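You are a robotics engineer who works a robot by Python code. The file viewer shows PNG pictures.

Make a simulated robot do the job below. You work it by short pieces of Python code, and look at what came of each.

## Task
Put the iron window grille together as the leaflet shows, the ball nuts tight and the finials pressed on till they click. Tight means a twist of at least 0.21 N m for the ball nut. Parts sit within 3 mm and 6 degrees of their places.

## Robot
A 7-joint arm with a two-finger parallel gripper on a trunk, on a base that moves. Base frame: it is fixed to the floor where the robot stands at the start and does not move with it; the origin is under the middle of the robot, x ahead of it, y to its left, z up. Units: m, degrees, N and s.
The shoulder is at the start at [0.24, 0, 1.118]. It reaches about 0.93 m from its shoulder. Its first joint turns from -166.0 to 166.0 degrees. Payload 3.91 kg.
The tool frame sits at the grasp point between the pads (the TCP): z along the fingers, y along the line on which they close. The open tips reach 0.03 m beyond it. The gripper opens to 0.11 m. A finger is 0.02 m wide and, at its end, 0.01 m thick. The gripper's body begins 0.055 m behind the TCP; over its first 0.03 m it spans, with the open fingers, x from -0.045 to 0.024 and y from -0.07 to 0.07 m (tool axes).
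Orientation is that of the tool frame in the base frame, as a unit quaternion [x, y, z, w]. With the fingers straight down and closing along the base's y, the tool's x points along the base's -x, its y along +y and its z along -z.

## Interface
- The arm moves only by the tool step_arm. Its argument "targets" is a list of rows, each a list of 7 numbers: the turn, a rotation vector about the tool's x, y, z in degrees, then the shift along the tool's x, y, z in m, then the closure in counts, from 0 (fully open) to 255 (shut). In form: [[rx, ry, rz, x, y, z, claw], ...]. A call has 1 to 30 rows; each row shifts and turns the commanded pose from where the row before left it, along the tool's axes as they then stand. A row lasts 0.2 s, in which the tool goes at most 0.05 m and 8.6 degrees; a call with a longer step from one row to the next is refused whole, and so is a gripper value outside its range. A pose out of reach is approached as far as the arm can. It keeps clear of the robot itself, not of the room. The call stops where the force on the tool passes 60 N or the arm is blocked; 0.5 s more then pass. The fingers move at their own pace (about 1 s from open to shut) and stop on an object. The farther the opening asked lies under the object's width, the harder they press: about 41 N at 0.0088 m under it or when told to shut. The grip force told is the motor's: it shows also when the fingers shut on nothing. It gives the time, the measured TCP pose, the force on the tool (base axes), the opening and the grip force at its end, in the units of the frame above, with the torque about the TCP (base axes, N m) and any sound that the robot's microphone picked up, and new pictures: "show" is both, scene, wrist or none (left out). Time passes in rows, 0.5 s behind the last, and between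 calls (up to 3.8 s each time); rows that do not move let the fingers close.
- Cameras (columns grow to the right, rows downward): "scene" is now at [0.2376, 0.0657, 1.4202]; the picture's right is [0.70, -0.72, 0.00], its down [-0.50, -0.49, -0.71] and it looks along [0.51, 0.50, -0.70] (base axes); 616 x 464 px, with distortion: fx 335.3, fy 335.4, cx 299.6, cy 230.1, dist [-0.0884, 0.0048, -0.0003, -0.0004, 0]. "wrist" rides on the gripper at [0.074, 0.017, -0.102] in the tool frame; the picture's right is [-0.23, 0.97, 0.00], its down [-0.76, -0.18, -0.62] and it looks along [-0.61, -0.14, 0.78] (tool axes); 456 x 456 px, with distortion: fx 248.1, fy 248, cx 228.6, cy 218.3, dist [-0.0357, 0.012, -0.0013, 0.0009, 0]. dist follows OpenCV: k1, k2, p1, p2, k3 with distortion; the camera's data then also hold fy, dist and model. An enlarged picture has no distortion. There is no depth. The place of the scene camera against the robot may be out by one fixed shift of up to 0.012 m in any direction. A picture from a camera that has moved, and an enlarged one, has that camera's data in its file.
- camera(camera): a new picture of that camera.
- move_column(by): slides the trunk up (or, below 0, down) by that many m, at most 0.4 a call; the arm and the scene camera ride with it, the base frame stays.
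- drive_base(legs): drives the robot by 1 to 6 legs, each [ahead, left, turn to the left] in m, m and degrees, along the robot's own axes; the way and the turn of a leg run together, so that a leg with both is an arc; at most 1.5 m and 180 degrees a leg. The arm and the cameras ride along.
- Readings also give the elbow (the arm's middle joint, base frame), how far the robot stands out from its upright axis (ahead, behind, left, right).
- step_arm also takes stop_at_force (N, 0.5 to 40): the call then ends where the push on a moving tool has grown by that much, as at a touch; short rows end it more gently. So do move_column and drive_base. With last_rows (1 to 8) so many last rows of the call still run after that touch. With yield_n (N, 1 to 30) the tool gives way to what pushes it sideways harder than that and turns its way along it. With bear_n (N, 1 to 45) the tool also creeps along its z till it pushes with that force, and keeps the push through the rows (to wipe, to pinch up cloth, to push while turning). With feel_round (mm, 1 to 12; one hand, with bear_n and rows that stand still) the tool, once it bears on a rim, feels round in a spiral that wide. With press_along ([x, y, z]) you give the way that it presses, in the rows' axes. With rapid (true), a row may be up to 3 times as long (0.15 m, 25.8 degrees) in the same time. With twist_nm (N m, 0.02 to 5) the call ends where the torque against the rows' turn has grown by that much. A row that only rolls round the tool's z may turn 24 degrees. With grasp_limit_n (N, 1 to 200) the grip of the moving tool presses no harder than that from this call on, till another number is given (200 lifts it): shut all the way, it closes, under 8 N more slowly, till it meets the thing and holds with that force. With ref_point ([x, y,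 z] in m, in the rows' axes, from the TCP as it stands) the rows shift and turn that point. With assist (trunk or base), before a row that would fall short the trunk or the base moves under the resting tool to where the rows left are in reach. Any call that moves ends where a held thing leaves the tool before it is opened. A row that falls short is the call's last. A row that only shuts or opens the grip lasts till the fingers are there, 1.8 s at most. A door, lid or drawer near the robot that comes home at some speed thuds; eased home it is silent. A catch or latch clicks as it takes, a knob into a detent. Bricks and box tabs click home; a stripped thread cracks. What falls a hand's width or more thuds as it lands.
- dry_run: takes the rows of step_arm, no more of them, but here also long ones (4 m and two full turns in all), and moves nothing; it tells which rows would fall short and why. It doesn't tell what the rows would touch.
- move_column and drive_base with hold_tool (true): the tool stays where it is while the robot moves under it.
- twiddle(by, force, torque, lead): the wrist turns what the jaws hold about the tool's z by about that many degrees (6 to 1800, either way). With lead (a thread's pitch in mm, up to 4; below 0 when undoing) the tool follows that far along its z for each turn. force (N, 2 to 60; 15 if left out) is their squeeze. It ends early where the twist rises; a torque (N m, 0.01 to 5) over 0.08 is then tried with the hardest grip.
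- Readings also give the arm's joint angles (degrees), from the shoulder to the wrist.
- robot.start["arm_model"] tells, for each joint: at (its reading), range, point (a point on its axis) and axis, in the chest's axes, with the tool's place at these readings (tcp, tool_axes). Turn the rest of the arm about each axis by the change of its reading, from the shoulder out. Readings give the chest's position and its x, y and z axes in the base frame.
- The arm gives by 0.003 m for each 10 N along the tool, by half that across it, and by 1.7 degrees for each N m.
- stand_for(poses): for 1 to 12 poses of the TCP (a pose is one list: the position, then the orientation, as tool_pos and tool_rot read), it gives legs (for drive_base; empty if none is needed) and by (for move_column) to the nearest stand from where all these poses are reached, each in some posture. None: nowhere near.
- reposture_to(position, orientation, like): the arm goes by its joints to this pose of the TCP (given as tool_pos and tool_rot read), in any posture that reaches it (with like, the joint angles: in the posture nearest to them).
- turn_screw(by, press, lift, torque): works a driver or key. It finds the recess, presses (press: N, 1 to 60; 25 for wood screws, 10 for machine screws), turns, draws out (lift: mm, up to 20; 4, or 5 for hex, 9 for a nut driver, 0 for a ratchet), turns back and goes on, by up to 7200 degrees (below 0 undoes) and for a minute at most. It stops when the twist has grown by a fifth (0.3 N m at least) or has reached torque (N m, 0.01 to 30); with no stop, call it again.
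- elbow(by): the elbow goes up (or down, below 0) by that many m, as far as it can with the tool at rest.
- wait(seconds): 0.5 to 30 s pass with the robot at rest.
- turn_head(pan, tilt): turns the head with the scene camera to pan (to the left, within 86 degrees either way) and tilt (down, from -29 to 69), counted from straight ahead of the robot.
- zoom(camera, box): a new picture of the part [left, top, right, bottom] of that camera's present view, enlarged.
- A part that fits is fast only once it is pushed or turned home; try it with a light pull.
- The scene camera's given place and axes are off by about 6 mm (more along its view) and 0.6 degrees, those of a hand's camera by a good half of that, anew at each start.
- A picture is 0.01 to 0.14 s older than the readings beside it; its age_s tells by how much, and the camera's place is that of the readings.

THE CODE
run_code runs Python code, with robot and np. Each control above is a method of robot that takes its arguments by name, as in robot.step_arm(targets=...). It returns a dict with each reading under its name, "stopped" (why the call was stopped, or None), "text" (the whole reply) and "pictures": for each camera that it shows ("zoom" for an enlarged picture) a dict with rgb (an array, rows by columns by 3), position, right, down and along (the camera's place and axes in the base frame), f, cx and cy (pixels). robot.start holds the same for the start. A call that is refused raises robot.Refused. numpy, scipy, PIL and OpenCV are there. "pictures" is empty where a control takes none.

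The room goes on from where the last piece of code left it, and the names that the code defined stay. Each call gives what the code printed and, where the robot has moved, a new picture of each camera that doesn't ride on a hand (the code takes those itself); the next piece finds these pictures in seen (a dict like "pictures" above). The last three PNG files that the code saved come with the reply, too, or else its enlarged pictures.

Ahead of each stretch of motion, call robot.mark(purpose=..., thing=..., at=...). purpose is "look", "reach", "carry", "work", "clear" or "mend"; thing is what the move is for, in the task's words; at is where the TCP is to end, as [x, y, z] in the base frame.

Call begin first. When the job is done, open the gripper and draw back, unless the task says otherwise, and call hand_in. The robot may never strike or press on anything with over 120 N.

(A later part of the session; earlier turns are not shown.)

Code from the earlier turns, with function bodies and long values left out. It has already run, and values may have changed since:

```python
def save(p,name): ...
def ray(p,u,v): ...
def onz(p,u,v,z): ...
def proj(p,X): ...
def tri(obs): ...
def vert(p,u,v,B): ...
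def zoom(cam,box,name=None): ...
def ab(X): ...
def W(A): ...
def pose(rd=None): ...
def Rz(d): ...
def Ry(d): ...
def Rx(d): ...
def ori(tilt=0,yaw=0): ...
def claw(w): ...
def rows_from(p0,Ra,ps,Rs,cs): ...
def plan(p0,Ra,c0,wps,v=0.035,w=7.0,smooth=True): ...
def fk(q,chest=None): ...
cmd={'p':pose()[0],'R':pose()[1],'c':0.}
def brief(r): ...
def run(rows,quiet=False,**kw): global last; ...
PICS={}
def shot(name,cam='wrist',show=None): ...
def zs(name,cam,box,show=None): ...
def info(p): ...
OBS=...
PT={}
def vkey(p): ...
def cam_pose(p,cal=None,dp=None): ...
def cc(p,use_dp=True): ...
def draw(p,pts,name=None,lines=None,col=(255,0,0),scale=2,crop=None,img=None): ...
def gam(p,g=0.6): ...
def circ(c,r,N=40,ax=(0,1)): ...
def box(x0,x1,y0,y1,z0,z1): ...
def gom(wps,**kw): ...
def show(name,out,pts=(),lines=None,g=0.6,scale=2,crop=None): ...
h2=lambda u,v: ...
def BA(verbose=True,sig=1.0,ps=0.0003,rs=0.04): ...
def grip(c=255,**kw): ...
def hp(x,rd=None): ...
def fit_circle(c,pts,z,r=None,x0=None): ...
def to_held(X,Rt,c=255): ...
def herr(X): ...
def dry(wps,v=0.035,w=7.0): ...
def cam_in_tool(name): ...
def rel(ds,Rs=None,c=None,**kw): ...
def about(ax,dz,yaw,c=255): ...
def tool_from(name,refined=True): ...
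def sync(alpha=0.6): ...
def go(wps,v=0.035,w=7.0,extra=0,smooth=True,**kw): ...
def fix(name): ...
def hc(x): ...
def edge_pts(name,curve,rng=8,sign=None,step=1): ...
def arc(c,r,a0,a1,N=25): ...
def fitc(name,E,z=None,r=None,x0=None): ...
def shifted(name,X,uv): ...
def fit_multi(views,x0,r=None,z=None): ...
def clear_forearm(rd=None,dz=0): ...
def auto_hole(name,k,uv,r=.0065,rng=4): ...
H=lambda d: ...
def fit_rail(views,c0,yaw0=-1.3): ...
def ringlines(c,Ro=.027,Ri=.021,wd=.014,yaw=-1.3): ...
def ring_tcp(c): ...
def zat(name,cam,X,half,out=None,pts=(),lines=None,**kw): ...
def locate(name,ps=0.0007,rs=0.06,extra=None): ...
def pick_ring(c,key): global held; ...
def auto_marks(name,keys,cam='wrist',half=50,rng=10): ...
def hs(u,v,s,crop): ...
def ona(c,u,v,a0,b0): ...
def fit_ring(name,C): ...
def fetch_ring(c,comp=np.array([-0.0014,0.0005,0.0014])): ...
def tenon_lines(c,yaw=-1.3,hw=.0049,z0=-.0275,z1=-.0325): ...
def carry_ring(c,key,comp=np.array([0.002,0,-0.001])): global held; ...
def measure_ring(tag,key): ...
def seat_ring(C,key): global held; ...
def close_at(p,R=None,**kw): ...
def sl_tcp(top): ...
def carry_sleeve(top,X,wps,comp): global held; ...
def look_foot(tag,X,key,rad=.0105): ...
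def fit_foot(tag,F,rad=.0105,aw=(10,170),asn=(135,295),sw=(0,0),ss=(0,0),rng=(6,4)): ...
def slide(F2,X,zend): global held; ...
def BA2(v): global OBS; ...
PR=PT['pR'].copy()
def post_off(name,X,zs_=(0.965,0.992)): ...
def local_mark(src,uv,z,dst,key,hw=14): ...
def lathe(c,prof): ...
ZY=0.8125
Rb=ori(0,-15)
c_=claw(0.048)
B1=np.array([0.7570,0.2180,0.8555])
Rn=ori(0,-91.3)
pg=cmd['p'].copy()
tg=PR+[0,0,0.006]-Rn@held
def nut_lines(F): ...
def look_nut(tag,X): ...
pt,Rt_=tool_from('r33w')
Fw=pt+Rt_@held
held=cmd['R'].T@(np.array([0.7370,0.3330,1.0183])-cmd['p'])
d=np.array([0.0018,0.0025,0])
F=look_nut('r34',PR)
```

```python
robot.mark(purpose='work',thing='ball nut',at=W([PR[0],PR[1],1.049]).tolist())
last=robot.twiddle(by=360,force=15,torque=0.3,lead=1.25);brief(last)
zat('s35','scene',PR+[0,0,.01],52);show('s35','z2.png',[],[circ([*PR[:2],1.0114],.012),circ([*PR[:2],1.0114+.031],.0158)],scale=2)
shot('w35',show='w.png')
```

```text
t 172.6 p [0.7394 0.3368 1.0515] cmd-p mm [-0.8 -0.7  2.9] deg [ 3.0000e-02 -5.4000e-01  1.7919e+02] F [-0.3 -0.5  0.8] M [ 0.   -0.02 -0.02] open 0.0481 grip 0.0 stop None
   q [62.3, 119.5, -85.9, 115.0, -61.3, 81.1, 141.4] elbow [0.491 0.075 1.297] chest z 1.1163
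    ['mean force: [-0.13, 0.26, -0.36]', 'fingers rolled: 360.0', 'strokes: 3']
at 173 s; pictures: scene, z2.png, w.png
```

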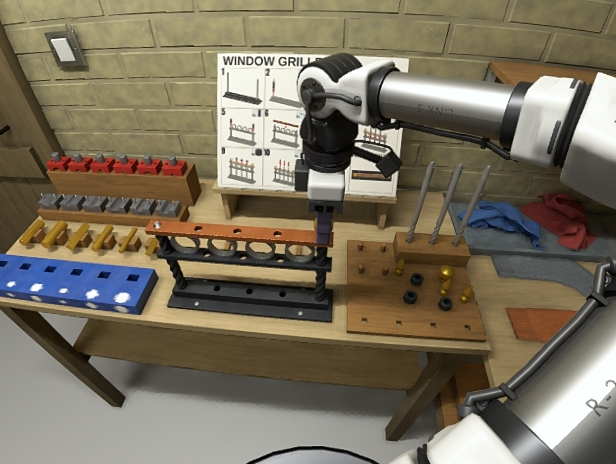

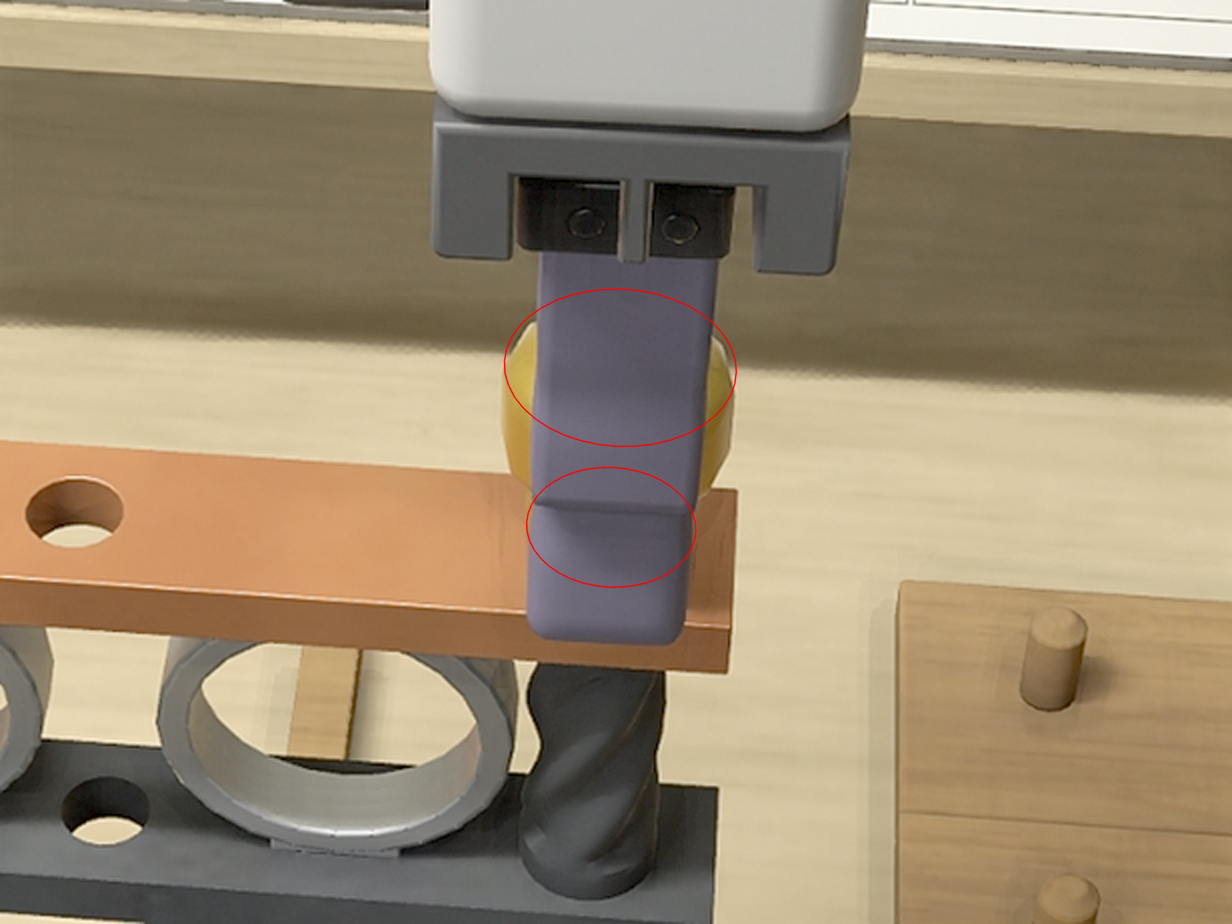

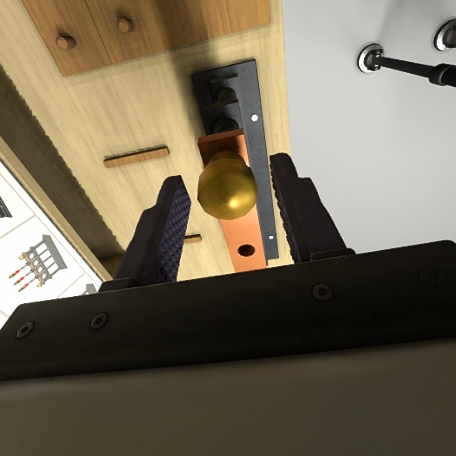

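```python
def nut_z(tag,X):
    zat(tag,'scene',X+[0,0,.01],52)
    return tag
last=robot.twiddle(by=1800,force=15,torque=0.3,lead=1.25);brief(last);print(last['text'])
zat('s36','scene',PR+[0,0,.01],52);show('s36','z2.png',[],[circ([*PR[:2],1.006],.012),circ([*PR[:2],1.006+.031],.0158)],scale=2)
shot('w36',show='w.png')
```

```text
t 236.6 p [0.7384 0.3362 1.0502] cmd-p mm [ 0.1 -0.   4.2] deg [   0.75    1.47 -170.69] F [1.  0.3 0.5] M [ 0.02 -0.01  0.01] open 0.0481 grip 0.1 stop None
   q [63.2, 123.5, -87.7, 115.1, -58.1, 77.4, 149.3] elbow [0.486 0.081 1.312] chest z 1.1098
    ['mean force: [0.09, 0.26, -0.04]', 'fingers rolled: 910.0', 'strokes: 6']
t: 236.6
tool_pos: [0.5984, 0.5479, 1.0502]
tool_rot: [0.754, -0.657, -0.005, -0.007]
ft_force: [0.9, 0.6, 0.5]
mean force: [0.09, 0.26, -0.04]
moment: [0.02, 0.0, 0.01]
opening: 0.0481
finger_force: 0.1
joint angles: [63.2, 123.5, -87.7, 115.1, -58.1, 77.4, 149.3]
elbow: [0.4367, 0.2271, 1.3125]
trunk travel left (down, up): [-0.626, 0.056]
robot x, y, heading: [-0.0296, 0.3415, 18.3]
stands out: [0.722, 0.34, 0.34, 0.34]
chest position: [0.1016, 0.3843, 1.1098]
chest axes: [[0.9514, 0.3081, 0.0], [-0.3081, 0.9514, 0.0], [0.0, 0.0, 1.0]]
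head pan, tilt: [5.1, 45.0]
fingers rolled: 910.0
strokes: 6
at 237 s; pictures: scene, z2.png, w.png
```

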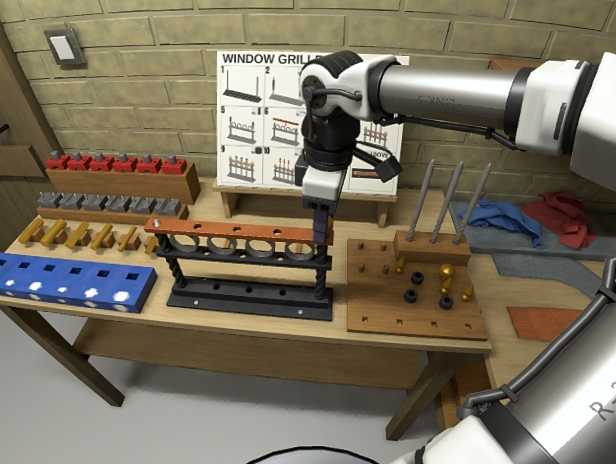

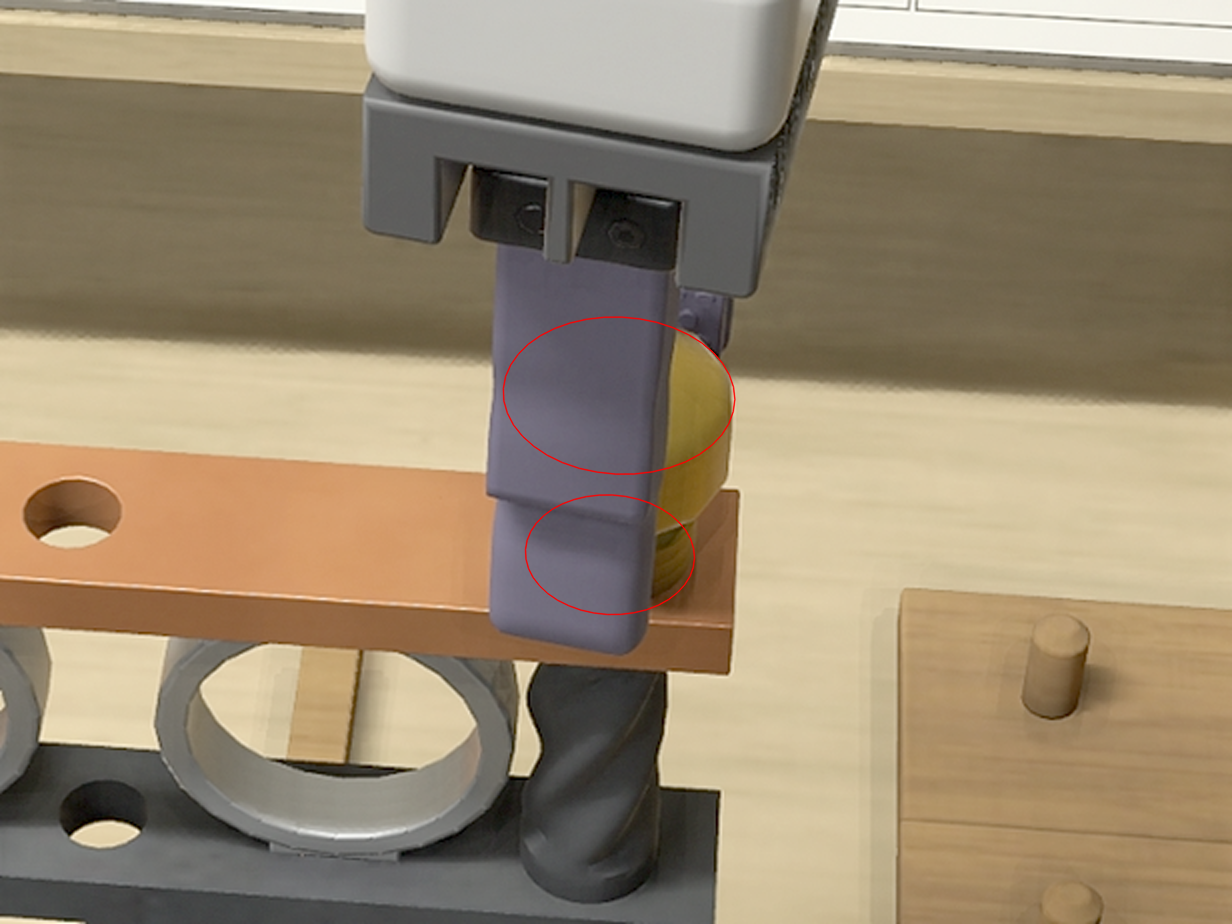

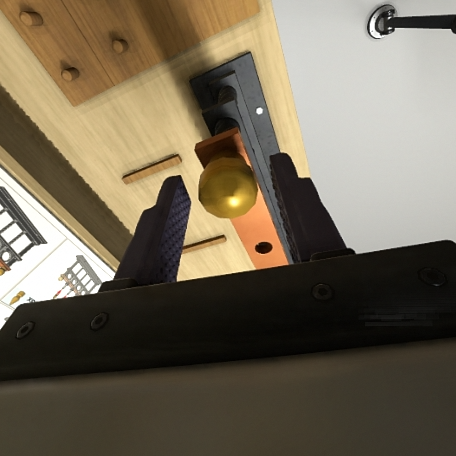

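```python
def yaw_of(R): return np.degrees(np.arctan2(-R[1,0],-R[0,0]))
def back_stroke(X,z,deg):
    sync(1.0);y=yaw_of(cmd['R']);c_=claw(last['opening']);cmd['c']=c_
    R1=ori(0,y+8);rows=rows_from(cmd['p'],cmd['R'],[[X[0],X[1],z]],[R1],[c_]);k=int(np.ceil((deg-8)/23));rows+=[[0,0,-(deg-8)/k,0,0,0,c_]]*k
    r=run(rows);cmd.update(p=np.array([X[0],X[1],z]),R=ori(0,y+deg));brief(r)
back_stroke(PR,1.0500,170)
last=robot.twiddle(by=720,force=15,torque=0.3,lead=1.25);brief(last)
zat('s36','scene',PR+[0,0,.01],52);show('s36','z2.png',[],[circ([*PR[:2],1.006],.012),circ([*PR[:2],1.006+.031],.0158)],scale=2)
```

```text
t 238.9 p [0.7384 0.3352 1.0491] cmd-p mm [0.4 0.2 0.9] deg [-0.26 -0.25  0.15] F [ 0.6 -0.1 -0.5] M [-0.03 -0.01  0.01] open 0.0481 grip 0.0 stop None
   q [58.9, 101.6, -75.1, 114.5, -72.8, 98.4, -11.5] elbow [0.526 0.051 1.192] chest z 1.1102
    ["joints allow a turn about the tool's z of: [190.0, -160.0]"]
t 267.9 p [0.739  0.3359 1.0493] cmd-p mm [-0.1 -0.4  0.7] deg [-0.   -0.26  2.5 ] F [ 0.3 -0.1 -0.4] M [ 0.    0.   -0.01] open 0.0486 grip 0.0 stop the twist at the wrist rose to the torque asked for
   q [54.6, 89.5, -66.9, 114.5, -80.1, 111.2, -5.5] elbow [0.55  0.058 1.12 ] chest z 1.1084
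    ['mean force: [0.19, -0.02, -0.03]', 'fingers rolled: 179.0', 'strokes: 4', 'stopped: the twist at the wrist rose to the torque asked for']
at 268 s; pictures: scene, z2.png
```

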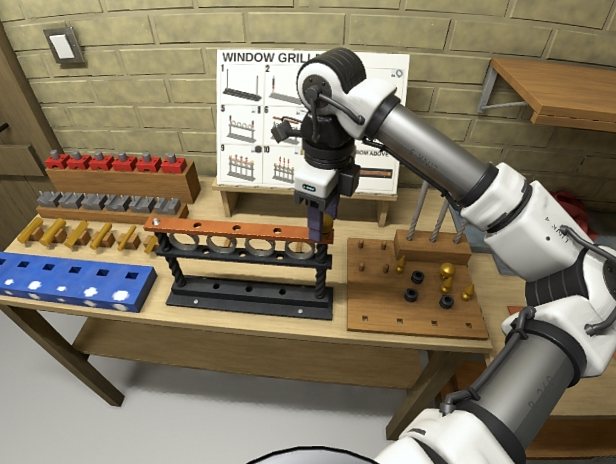

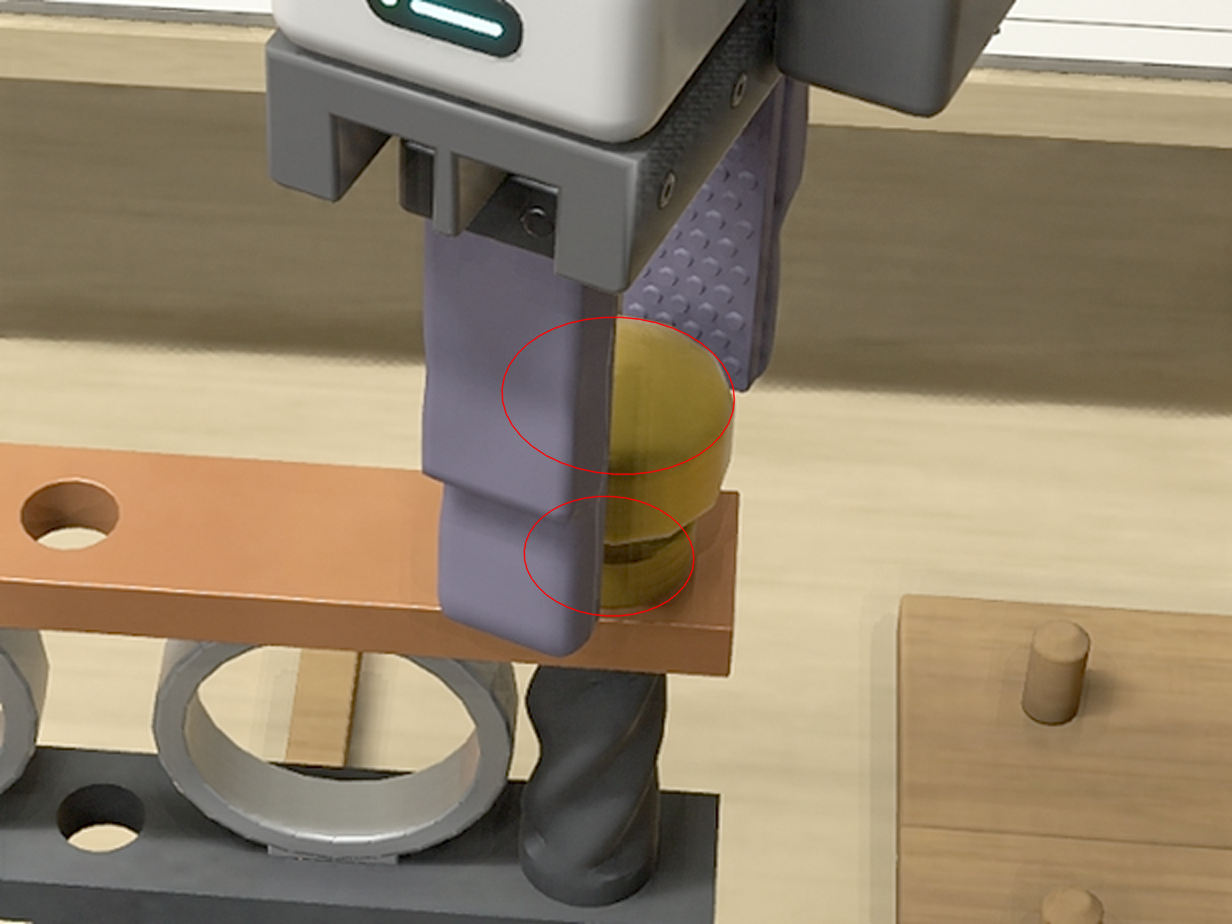

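```python
sync(1.0);p=cmd['p'].copy();c_=claw(0.048);cmd['c']=c_
robot.mark(purpose='clear',thing='ball nut',at=W(p+[0,0,0.04]).tolist())
B2=np.array([0.8178,0.0588,0.8555]);Rb=ori(0,-30)
robot.mark(purpose='reach',thing='second ball nut',at=W(B2).tolist())
r=go([(p+[0,0,0.036],cmd['R'],c_),([0.752,0.28,1.092],ori(0,-85),c_),([0.79,0.13,1.03],ori(0,-45),c_),(B2+[-0.006,0.003,0.10],Rb,c_),(B2+[0,0,0.028],Rb,c_)],v=0.04,w=8);sync(1.0);clear_forearm()
prof=[(ZY,.0118),(ZY+.031,.0158)]
shot('w37',show='w.png')
zat('w37a','wrist',[*B2[:2],0.83],70,'z1.png',[],lathe(B2,prof))
zat('s37','scene',PR+[0,0,.005],52);show('s37','z2.png',[],[circ([*PR[:2],1.006],.012)],scale=2)
```

```text
t 271.7 p [0.8166 0.0571 0.8808] cmd-p mm [1.2 1.7 2.7] deg [-0.05 -0.1   0.17] F [ 0.5 -0.4  0.1] M [ 0.01 -0.03 -0.04] open 0.0486 grip 0.1 stop None
   q [72.1, 87.8, -92.1, 86.4, -92.1, 87.8, -135.5] elbow [0.461 0.002 1.102] chest z 1.1165
    ["joints allow a turn about the tool's z of: [310.0, -30.0]"]
   forearm axis to pR 0.297   forearm axis to pL 0.581   forearm axis to bar1 0.111
at 272 s; pictures: scene, w.png, z1.png, z2.png
```

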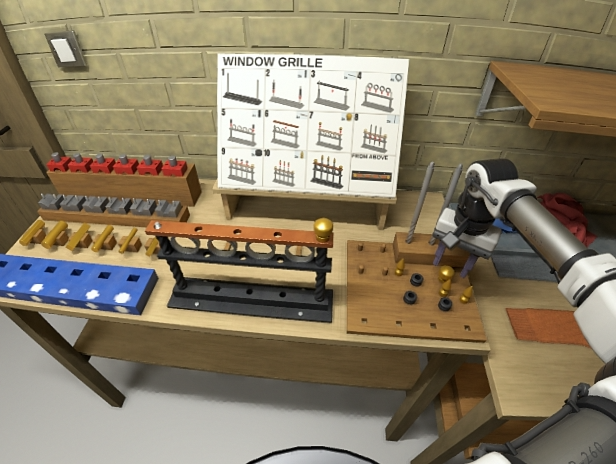

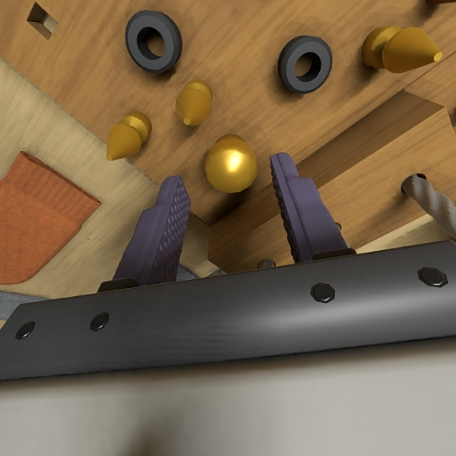

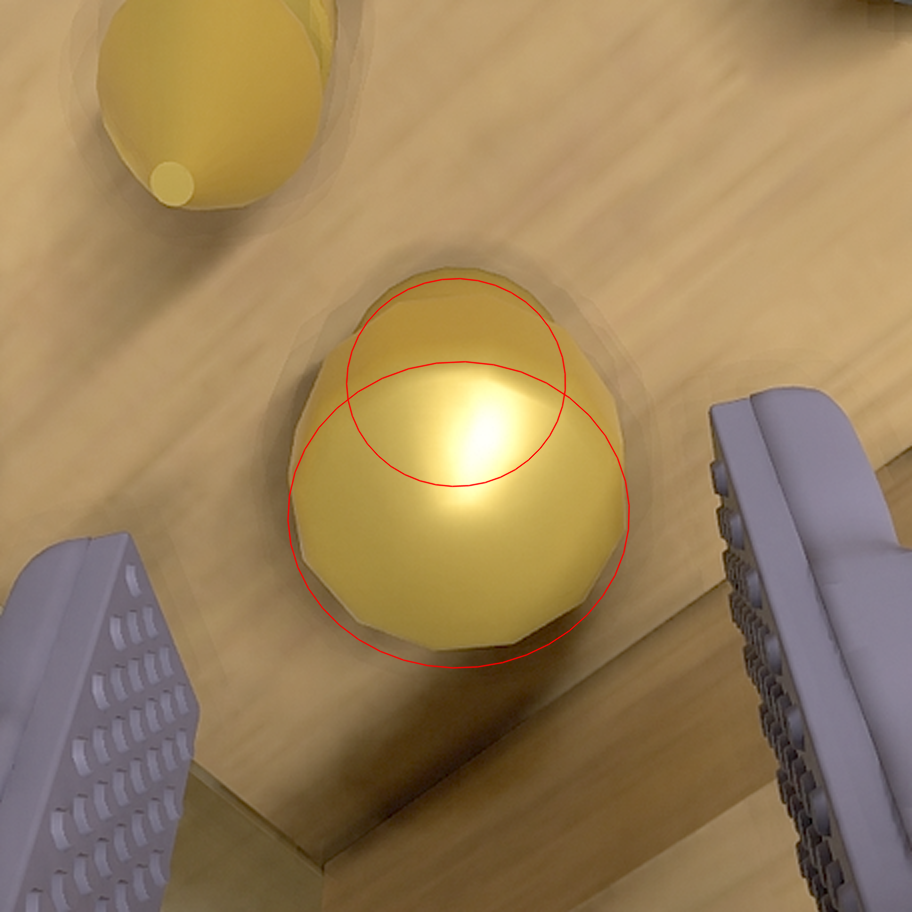

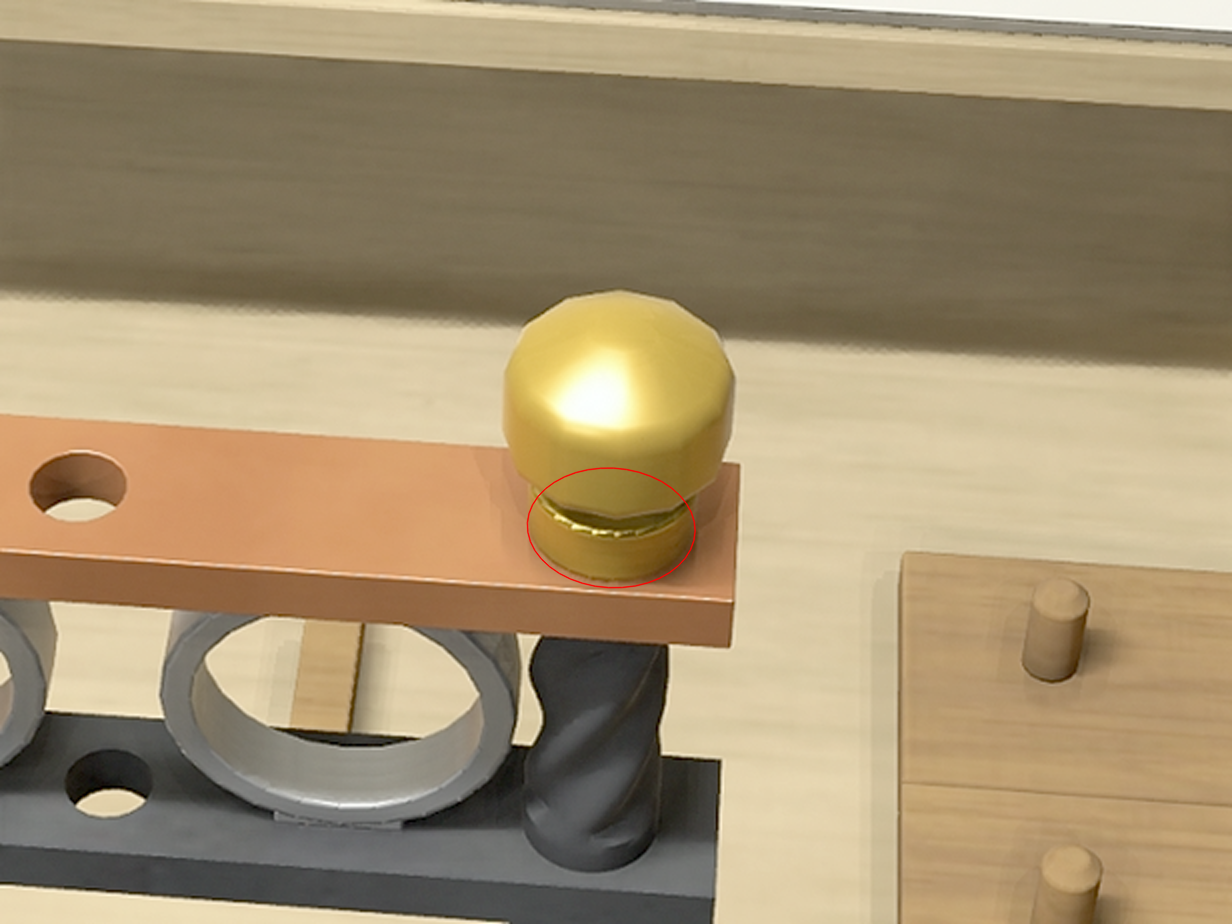

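```python
zs('w37b','wrist',[90,0,230,170]);zs('w37c','wrist',[270,0,456,130])
for nm,k in (('w37b','col3'),('w37c','col2')): auto_hole(nm,k,proj(cc(nm),PT[k]),r=.0068,rng=9)
show('w37b','z1.png',[PT[k] for k in ('col3','fin2','fin3')]);show('w37c','z2.png',[PT[k] for k in ('col2','fin1')])
V=[(289,480),(303,558),(359,622),(438,650),(519,645),(587,602),(622,536)]
print(fit_circle(cc('w37a'),V,ZY+.031,x0=B2),fit_circle(cc('w37a'),[(354,332),(375,300),(410,276),(457,267),(505,279),(540,303)],ZY,x0=B2))
```

```text
w37b col3 r 0.00681 res 0.018 du [-4.4  1.1]
   w37c col2 r 0.00676 res 0.02 du [0.9 0.7]
(array([0.81671698, 0.05998517, 0.01565433]), np.float64(0.0002756339771996588)) (array([0.81700928, 0.05950379, 0.01188308]), np.float64(0.00010464002402398379))
at 272 s; pictures: z1.png, z2.png
```

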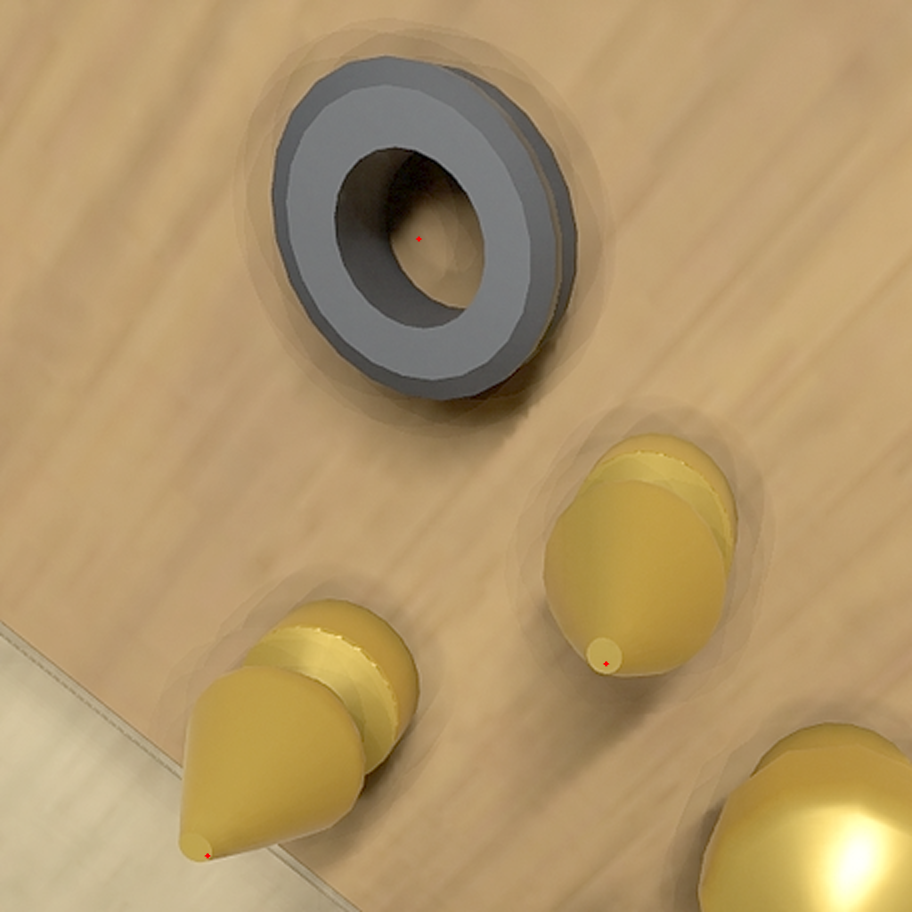

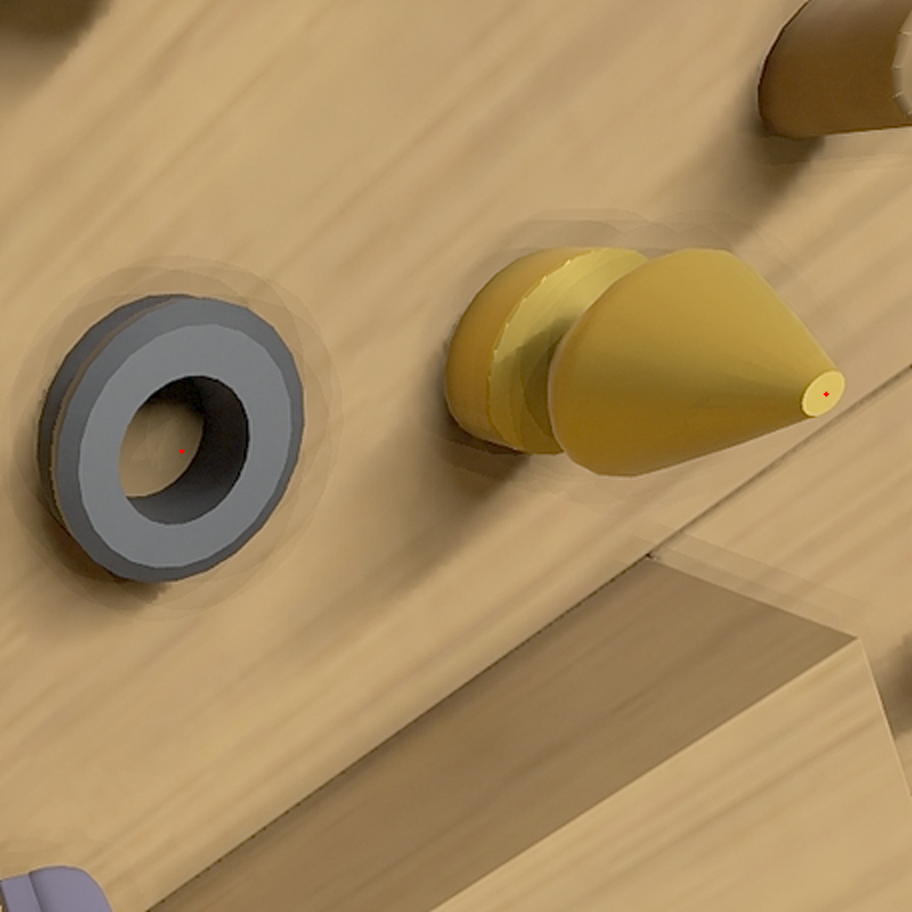

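```python
OBS['w37b'].update(H(dict(fin2=(604,655),fin3=(196,847))));OBS['w37c'].update(H(dict(fin1=(823,393))))
old={k:PT[k].copy() for k in PT};BA2(['pL','pR','h2','col1','col2','col3','fin1','fin2','fin3'])
sh=np.mean([PT[k]-old[k] for k in ('pL','pR','h1','h2','h3')],0);print(sh)
for k in PT:
    if k.startswith('B'): PT[k]=PT[k]+sh
PL=PT['pL'].copy();PR=PT['pR'].copy()
fix('w37a')
x1=fit_circle(cc('w37a'),V,ZY+.031,x0=B2)[0];x2=fit_circle(cc('w37a'),[(354,332),(375,300),(410,276),(457,267),(505,279),(540,303)],ZY,x0=B2)[0];print(x1,x2)
B2=np.array([*((x1+x2)/2)[:2],0.8555])
r=go([(B2,Rb,c_)],v=0.014);r=grip(255);sync(0.3)
pg=cmd['p'].copy();held=np.array([0,0,pg[2]-ZY]);print(held,((B2-pg)*1000).round(1))
tg=PL+[0,0,0.007]-Rn@held
robot.mark(purpose='carry',thing='second ball nut',at=W(tg-[0,0,0.009]).tolist())
r=go([(pg+[-0.002,0,0.06],Rb,255),([0.803,0.13,1.03],ori(0,-40),255),([0.795,0.33,1.11],ori(0,-65),255),(tg+[0.015,-0.08,0.03],ori(0,-88),255),(tg+[0,-0.005,0.012],Rn,255),(tg,Rn,255)],v=0.042,w=8,extra=1);sync(1.0)
def nut_lines(F): return [circ(F,.0118),circ(F+[0,0,.031],.0158)]
F=look_nut('r38',PL)
pt,Rt_=tool_from('r38w');Fw=pt+Rt_@held;print(Fw,F)
zat('r38x','wrist',F+[0,0,.003],40)
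show('r38x','z1.png',[Fw],nut_lines(Fw)+[circ(PL-[0,0,.0105],.006)],g=0.8)
```

```text
rms px 0.48 worst [(('w2d', 'fin1'), [-3.7, -0.8]), (('wz', 'col1'), [0.6, 3.1]), (('wz', 'col2'), [0.5, 3.0]), (('z2', 'short1'), [0.0, 2.5]), (('w3a', -1, 1), [2.0, -0.1])]
wrist [-0.3 -0.5  8.3] [-0.09  0.12  0.11] sd [0.2 0.5 0.4] [0.05 0.05 0.05] fin [ 9.3  0.8 28.2]
scene [0.2 2.1 3.9] [0.73 0.01 0.7 ] [ 1.1 -2.  -3.8] max dp 0.00165
pL [0.7453 0.6275 1.0146] [0.5 0.4 0.6]
pR [0.7388 0.3354 1.0141] [0.8 0.3 0.8]
h2 [0.7415 0.4818 0.8313] [0.4 0.4 0.6]
col1 [0.7563 0.1457 0.831 ] [0.6 0.6 1. ]
col2 [0.8052 0.124  0.8305] [0.4 0.4 0.7]
col3 [0.7442 0.0738 0.8304] [0.4 0.5 0.9]
fin1 [0.828  0.1597 0.8631] [0.4 0.4 0.6]
fin2 [0.7773 0.069  0.8629] [0.4 0.5 0.8]
fin3 [0.7625 0.0278 0.8631] [0.5 0.6 0.9]
[ 1.80064469e-05 -9.88714382e-05  1.92080962e-05]
   fix mm [-0.3  0.5  0.6] vs reading [-0.5  1.1  0.8] [0.01 0.04 0.08]
[0.81686322 0.0597595  0.01569754] [0.81712635 0.05930081 0.01191015]
t 272.6 p [0.8165 0.0595 0.8572] cmd-p mm [ 0.4  0.  -1.7] deg [0.   0.   0.17] F [-0.1 -0.5 -0.2] M [ 0.    0.   -0.01] open 0.0486 grip 0.0 stop None
   q [71.8, 86.0, -93.9, 86.0, -93.7, 85.9, -135.4] elbow [0.461 0.004 1.086] chest z 1.1165
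    ["joints allow a turn about the tool's z of: [310.0, -30.0]"]
t 273.7 p [0.817  0.0596 0.8569] cmd-p mm [-0.  -0.1 -1.4] deg [0.   0.   0.17] F [1.1 0.3 1.1] M [0.01 0.01 0.  ] open 0.0305 grip 41.4 stop None
   q [71.7, 86.0, -93.9, 86.0, -93.7, 85.8, -135.4] elbow [0.46  0.006 1.09 ] chest z 1.1165
    ['mean force: [-0.27, 0.18, -0.11]', "joints allow a turn about the tool's z of: [310.0, -30.0]"]
[0.         0.         0.04362906] [-0.  -0.  -0.6]
t 278.3 p [0.7465 0.6299 1.0647] cmd-p mm [-1.2 -2.4  0.5] deg [-0.09 -0.07  0.19] F [ 0.1  0.1 -1.8] M [-0.03 -0.   -0.01] open 0.0305 grip 41.0 stop None
   q [14.8, 109.2, -85.3, 93.6, -70.4, 93.1, -8.4] elbow [0.652 0.283 1.242] chest z 1.1167
    ["joints allow a turn about the tool's z of: [180.0, -160.0]"]
   r38s_h1 h1 r 0.00712 res 0.042 du [-0.1  0.1]
   r38s_h2 h2 r 0.00712 res 0.047 du [ 0.1 -0. ]
   r38s_h3 h3 r 0.00711 res 0.071 du [ 0.4 -0. ]
   locate r38s [-0.   0.   0.1] [ 0. -0.  0.] max res 0.3
F [0.7464 0.6298 1.0212] X [0.7453 0.6275 1.0146] (np.int64(205), np.int64(91), np.int64(425), np.int64(301))
[0.74639027 0.62967764 1.02134191] [0.74640515 0.62980168 1.0212071 ]
at 278 s; pictures: scene, z2.png, z1.png
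```

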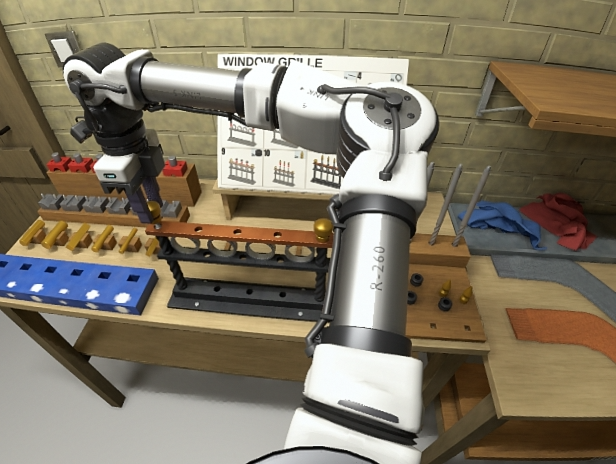

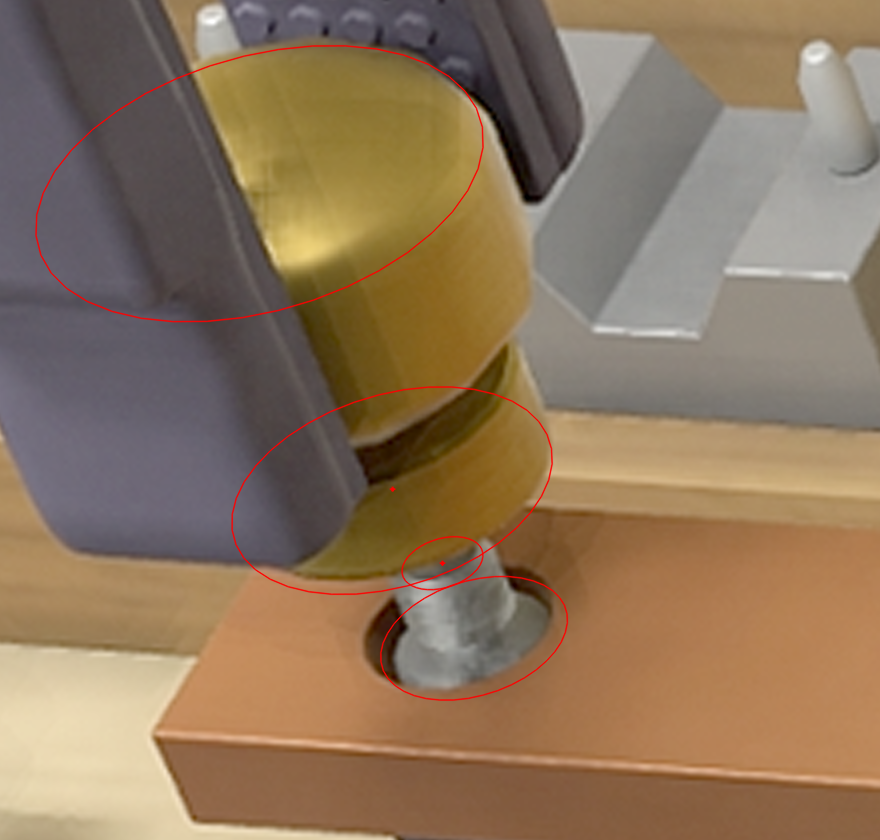

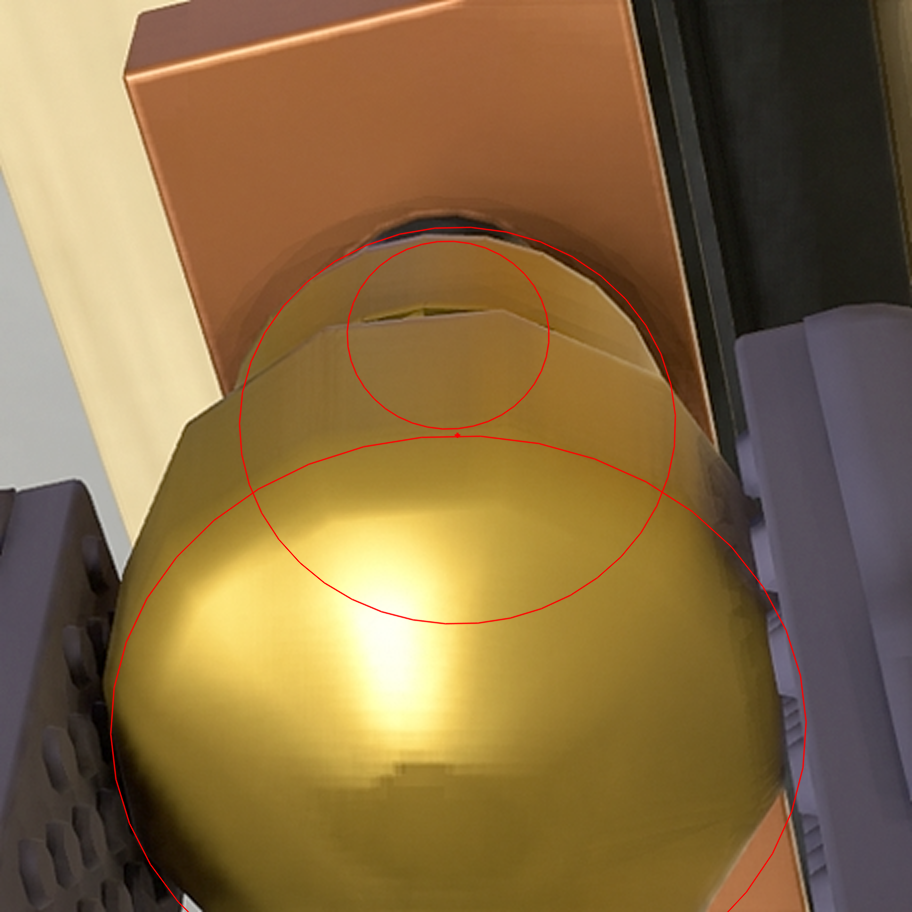

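```python
cw=cc('r38x');Ee=np.array([onz(cw,*h2(*u),1.0066) for u in [(125,76),(222,395),(628,0),(710,430)]]);print(Ee.round(4))
am_=np.mean([e[0]-(e[1]-0.6283)*0.0222 for e in Ee]);print('rail middle at the post, picture frame',am_)
print('end',[onz(cw,*h2(*u),1.0066).round(4) for u in [(128,78),(455,4)]],'hole edge',onz(cw,*h2(445,213),1.0066).round(4))
PICS['r38w']=PICS['r38x']
da=am_-0.7451
sw=proj(cw,PL+[da,0,-.008])-proj(cw,PL+[0,0,-.008]);print(sw)
F2=fit_foot('r38',F+[-0.0005,0,0.0008],rad=.0117,aw=(20,160),asn=(190,295),sw=sw,ss=(-1,-1))
print((PL-F2)*1000)
```

```text
[[0.7323 0.6481 1.0066]
 [0.7317 0.6284 1.0066]
 [0.76   0.6451 1.0066]
 [0.7592 0.6189 1.0066]]
rail middle at the post, picture frame 0.7456642654058516
end [array([0.7324, 0.6479, 1.0066]), array([0.7509, 0.6473, 1.0066])] hole edge [0.7474 0.636  1.0066]
[ 4.64292509 -1.1277474 ]
foot [0.74516 0.6295  1.02154 0.01171] 0.105
[ 0.10579016 -1.99881492 -6.92192606]
at 278 s; pictures: none, as the robot has not moved
```

```python
held=cmd['R'].T@(F2-cmd['p']);d=PL-F2;d[2]=0;d[1]-=0.0001
r=rel([d+[0,0,-0.004],d+[0,0,-0.016]],v=0.003,stop_at_force=4);e=herr(PL)
F=look_nut('r39',PL)
```

```text
t 279.9 p [0.745  0.6285 1.0556] cmd-p mm [ 1.6 -0.8 -0. ] deg [-0.04 -0.02 -0.02] F [-2.6  0.6 -1.6] M [-0.01 -0.04 -0.01] open 0.0305 grip 40.5 stop stopped in row 5: the force on the tool changed by as much as was asked; the commanded pose now lies on the row's line, as far along as the tool got
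   q [15.1, 108.5, -86.0, 94.5, -71.1, 92.4, -8.2] elbow [0.652 0.28  1.235] chest z 1.1167
    ["joints allow a turn about the tool's z of: [180.0, -160.0]", "stopped in row 5: the force on the tool changed by as much as was asked; the commanded pose now lies on the row's line, as far along as the tool got"]
   held at [0.7437 0.6282 1.0123] err mm [ 1.6 -0.7  2.3]
   r39s_h1 h1 r 0.00711 res 0.057 du [-0.3  0.1]
   r39s_h2 h2 r 0.00712 res 0.039 du [ 0.1 -0.1]
   r39s_h3 h3 r 0.0071 res 0.048 du [0.2 0.1]
   locate r39s [-0.   0.   0.1] [0. 0. 0.] max res 0.3
F [0.7453 0.6274 1.0123] X [0.7453 0.6275 1.0146] (np.int64(204), np.int64(91), np.int64(424), np.int64(301))
at 280 s; pictures: scene, z1.png, z2.png
```

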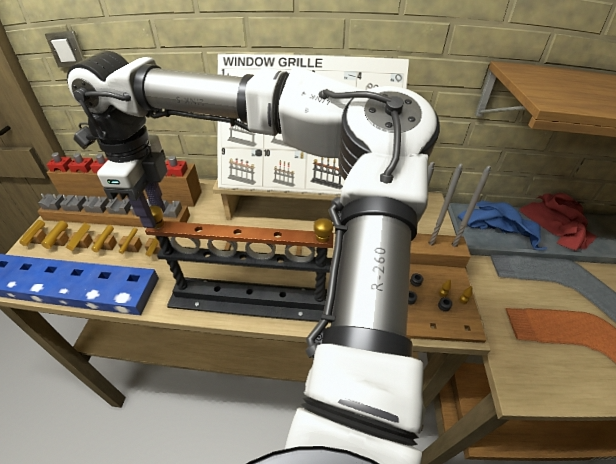

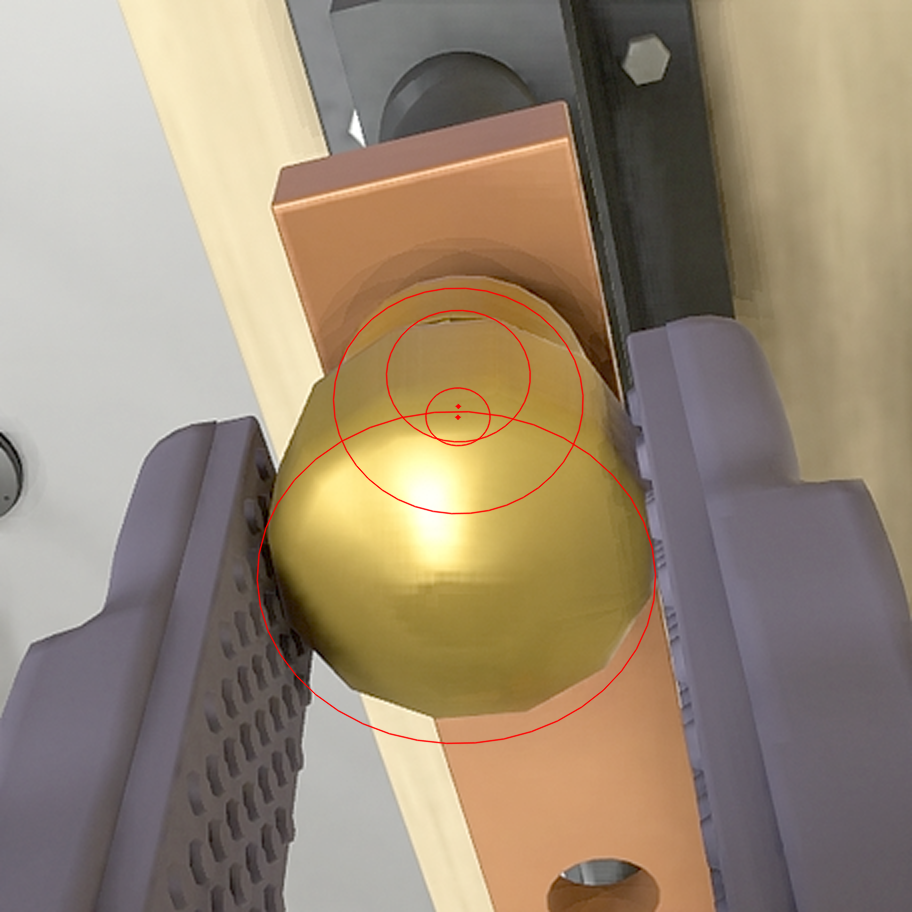

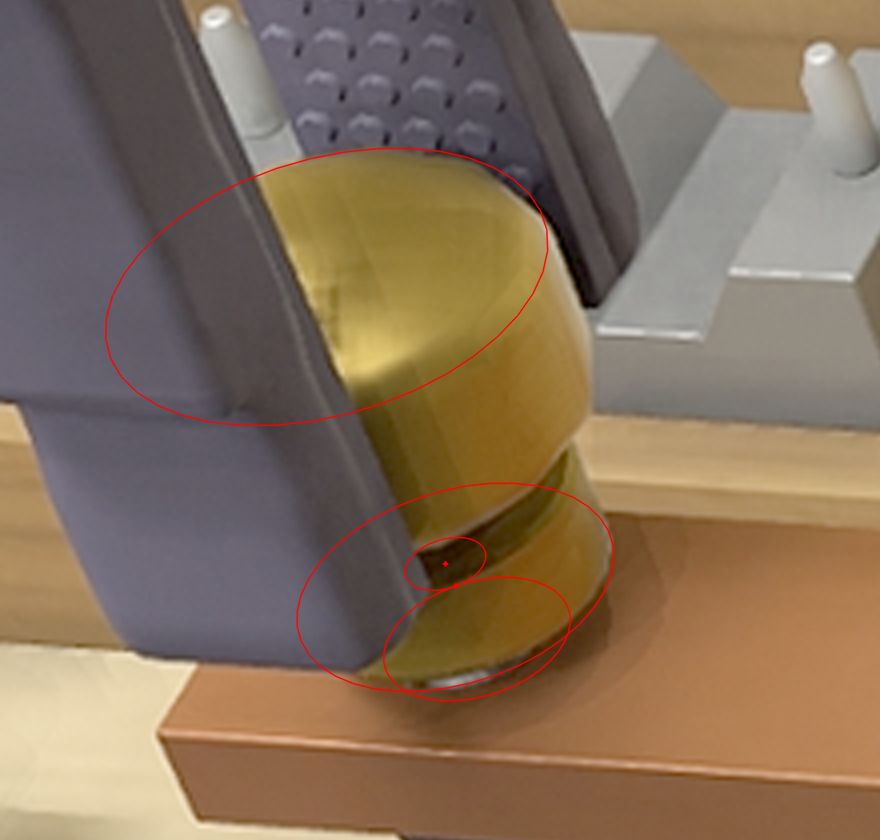

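```python
robot.mark(purpose='work',thing='second ball nut',at=W([PL[0],PL[1],1.05]).tolist())
last=robot.twiddle(by=1800,force=15,torque=0.3,lead=1.25);brief(last);clear_forearm()
sync(1.0);print('tilt',np.degrees(np.arccos(-cmd['R'][2,2])),yaw_of(cmd['R']))
zat('s40','scene',PL+[0,0,.01],52);show('s40','z2.png',[],[circ([*PL[:2],1.0068],.0118),circ([*PL[:2],1.0068+.031],.0158)],scale=2)
```

```text
t 342.6 p [0.7461 0.6258 1.0523] cmd-p mm [0.5 1.9 3.3] deg [-2.000e-02 -1.320e+00  1.603e+02] F [-0.5 -0.6 -0.4] M [ 0.01  0.03 -0.03] open 0.048 grip 0.1 stop None
   q [14.6, 123.8, -100.7, 95.2, -56.3, 77.4, 145.5] elbow [0.619 0.291 1.311] chest z 1.1163
    ['mean force: [-0.06, 0.02, 0.14]', 'fingers rolled: 1060.0', 'strokes: 7']
   forearm axis to pR 0.297   forearm axis to pL 0.242   forearm axis to bar1 0.397
tilt 0.8654987661277981 108.22313681926323
at 343 s; pictures: scene, z2.png
```

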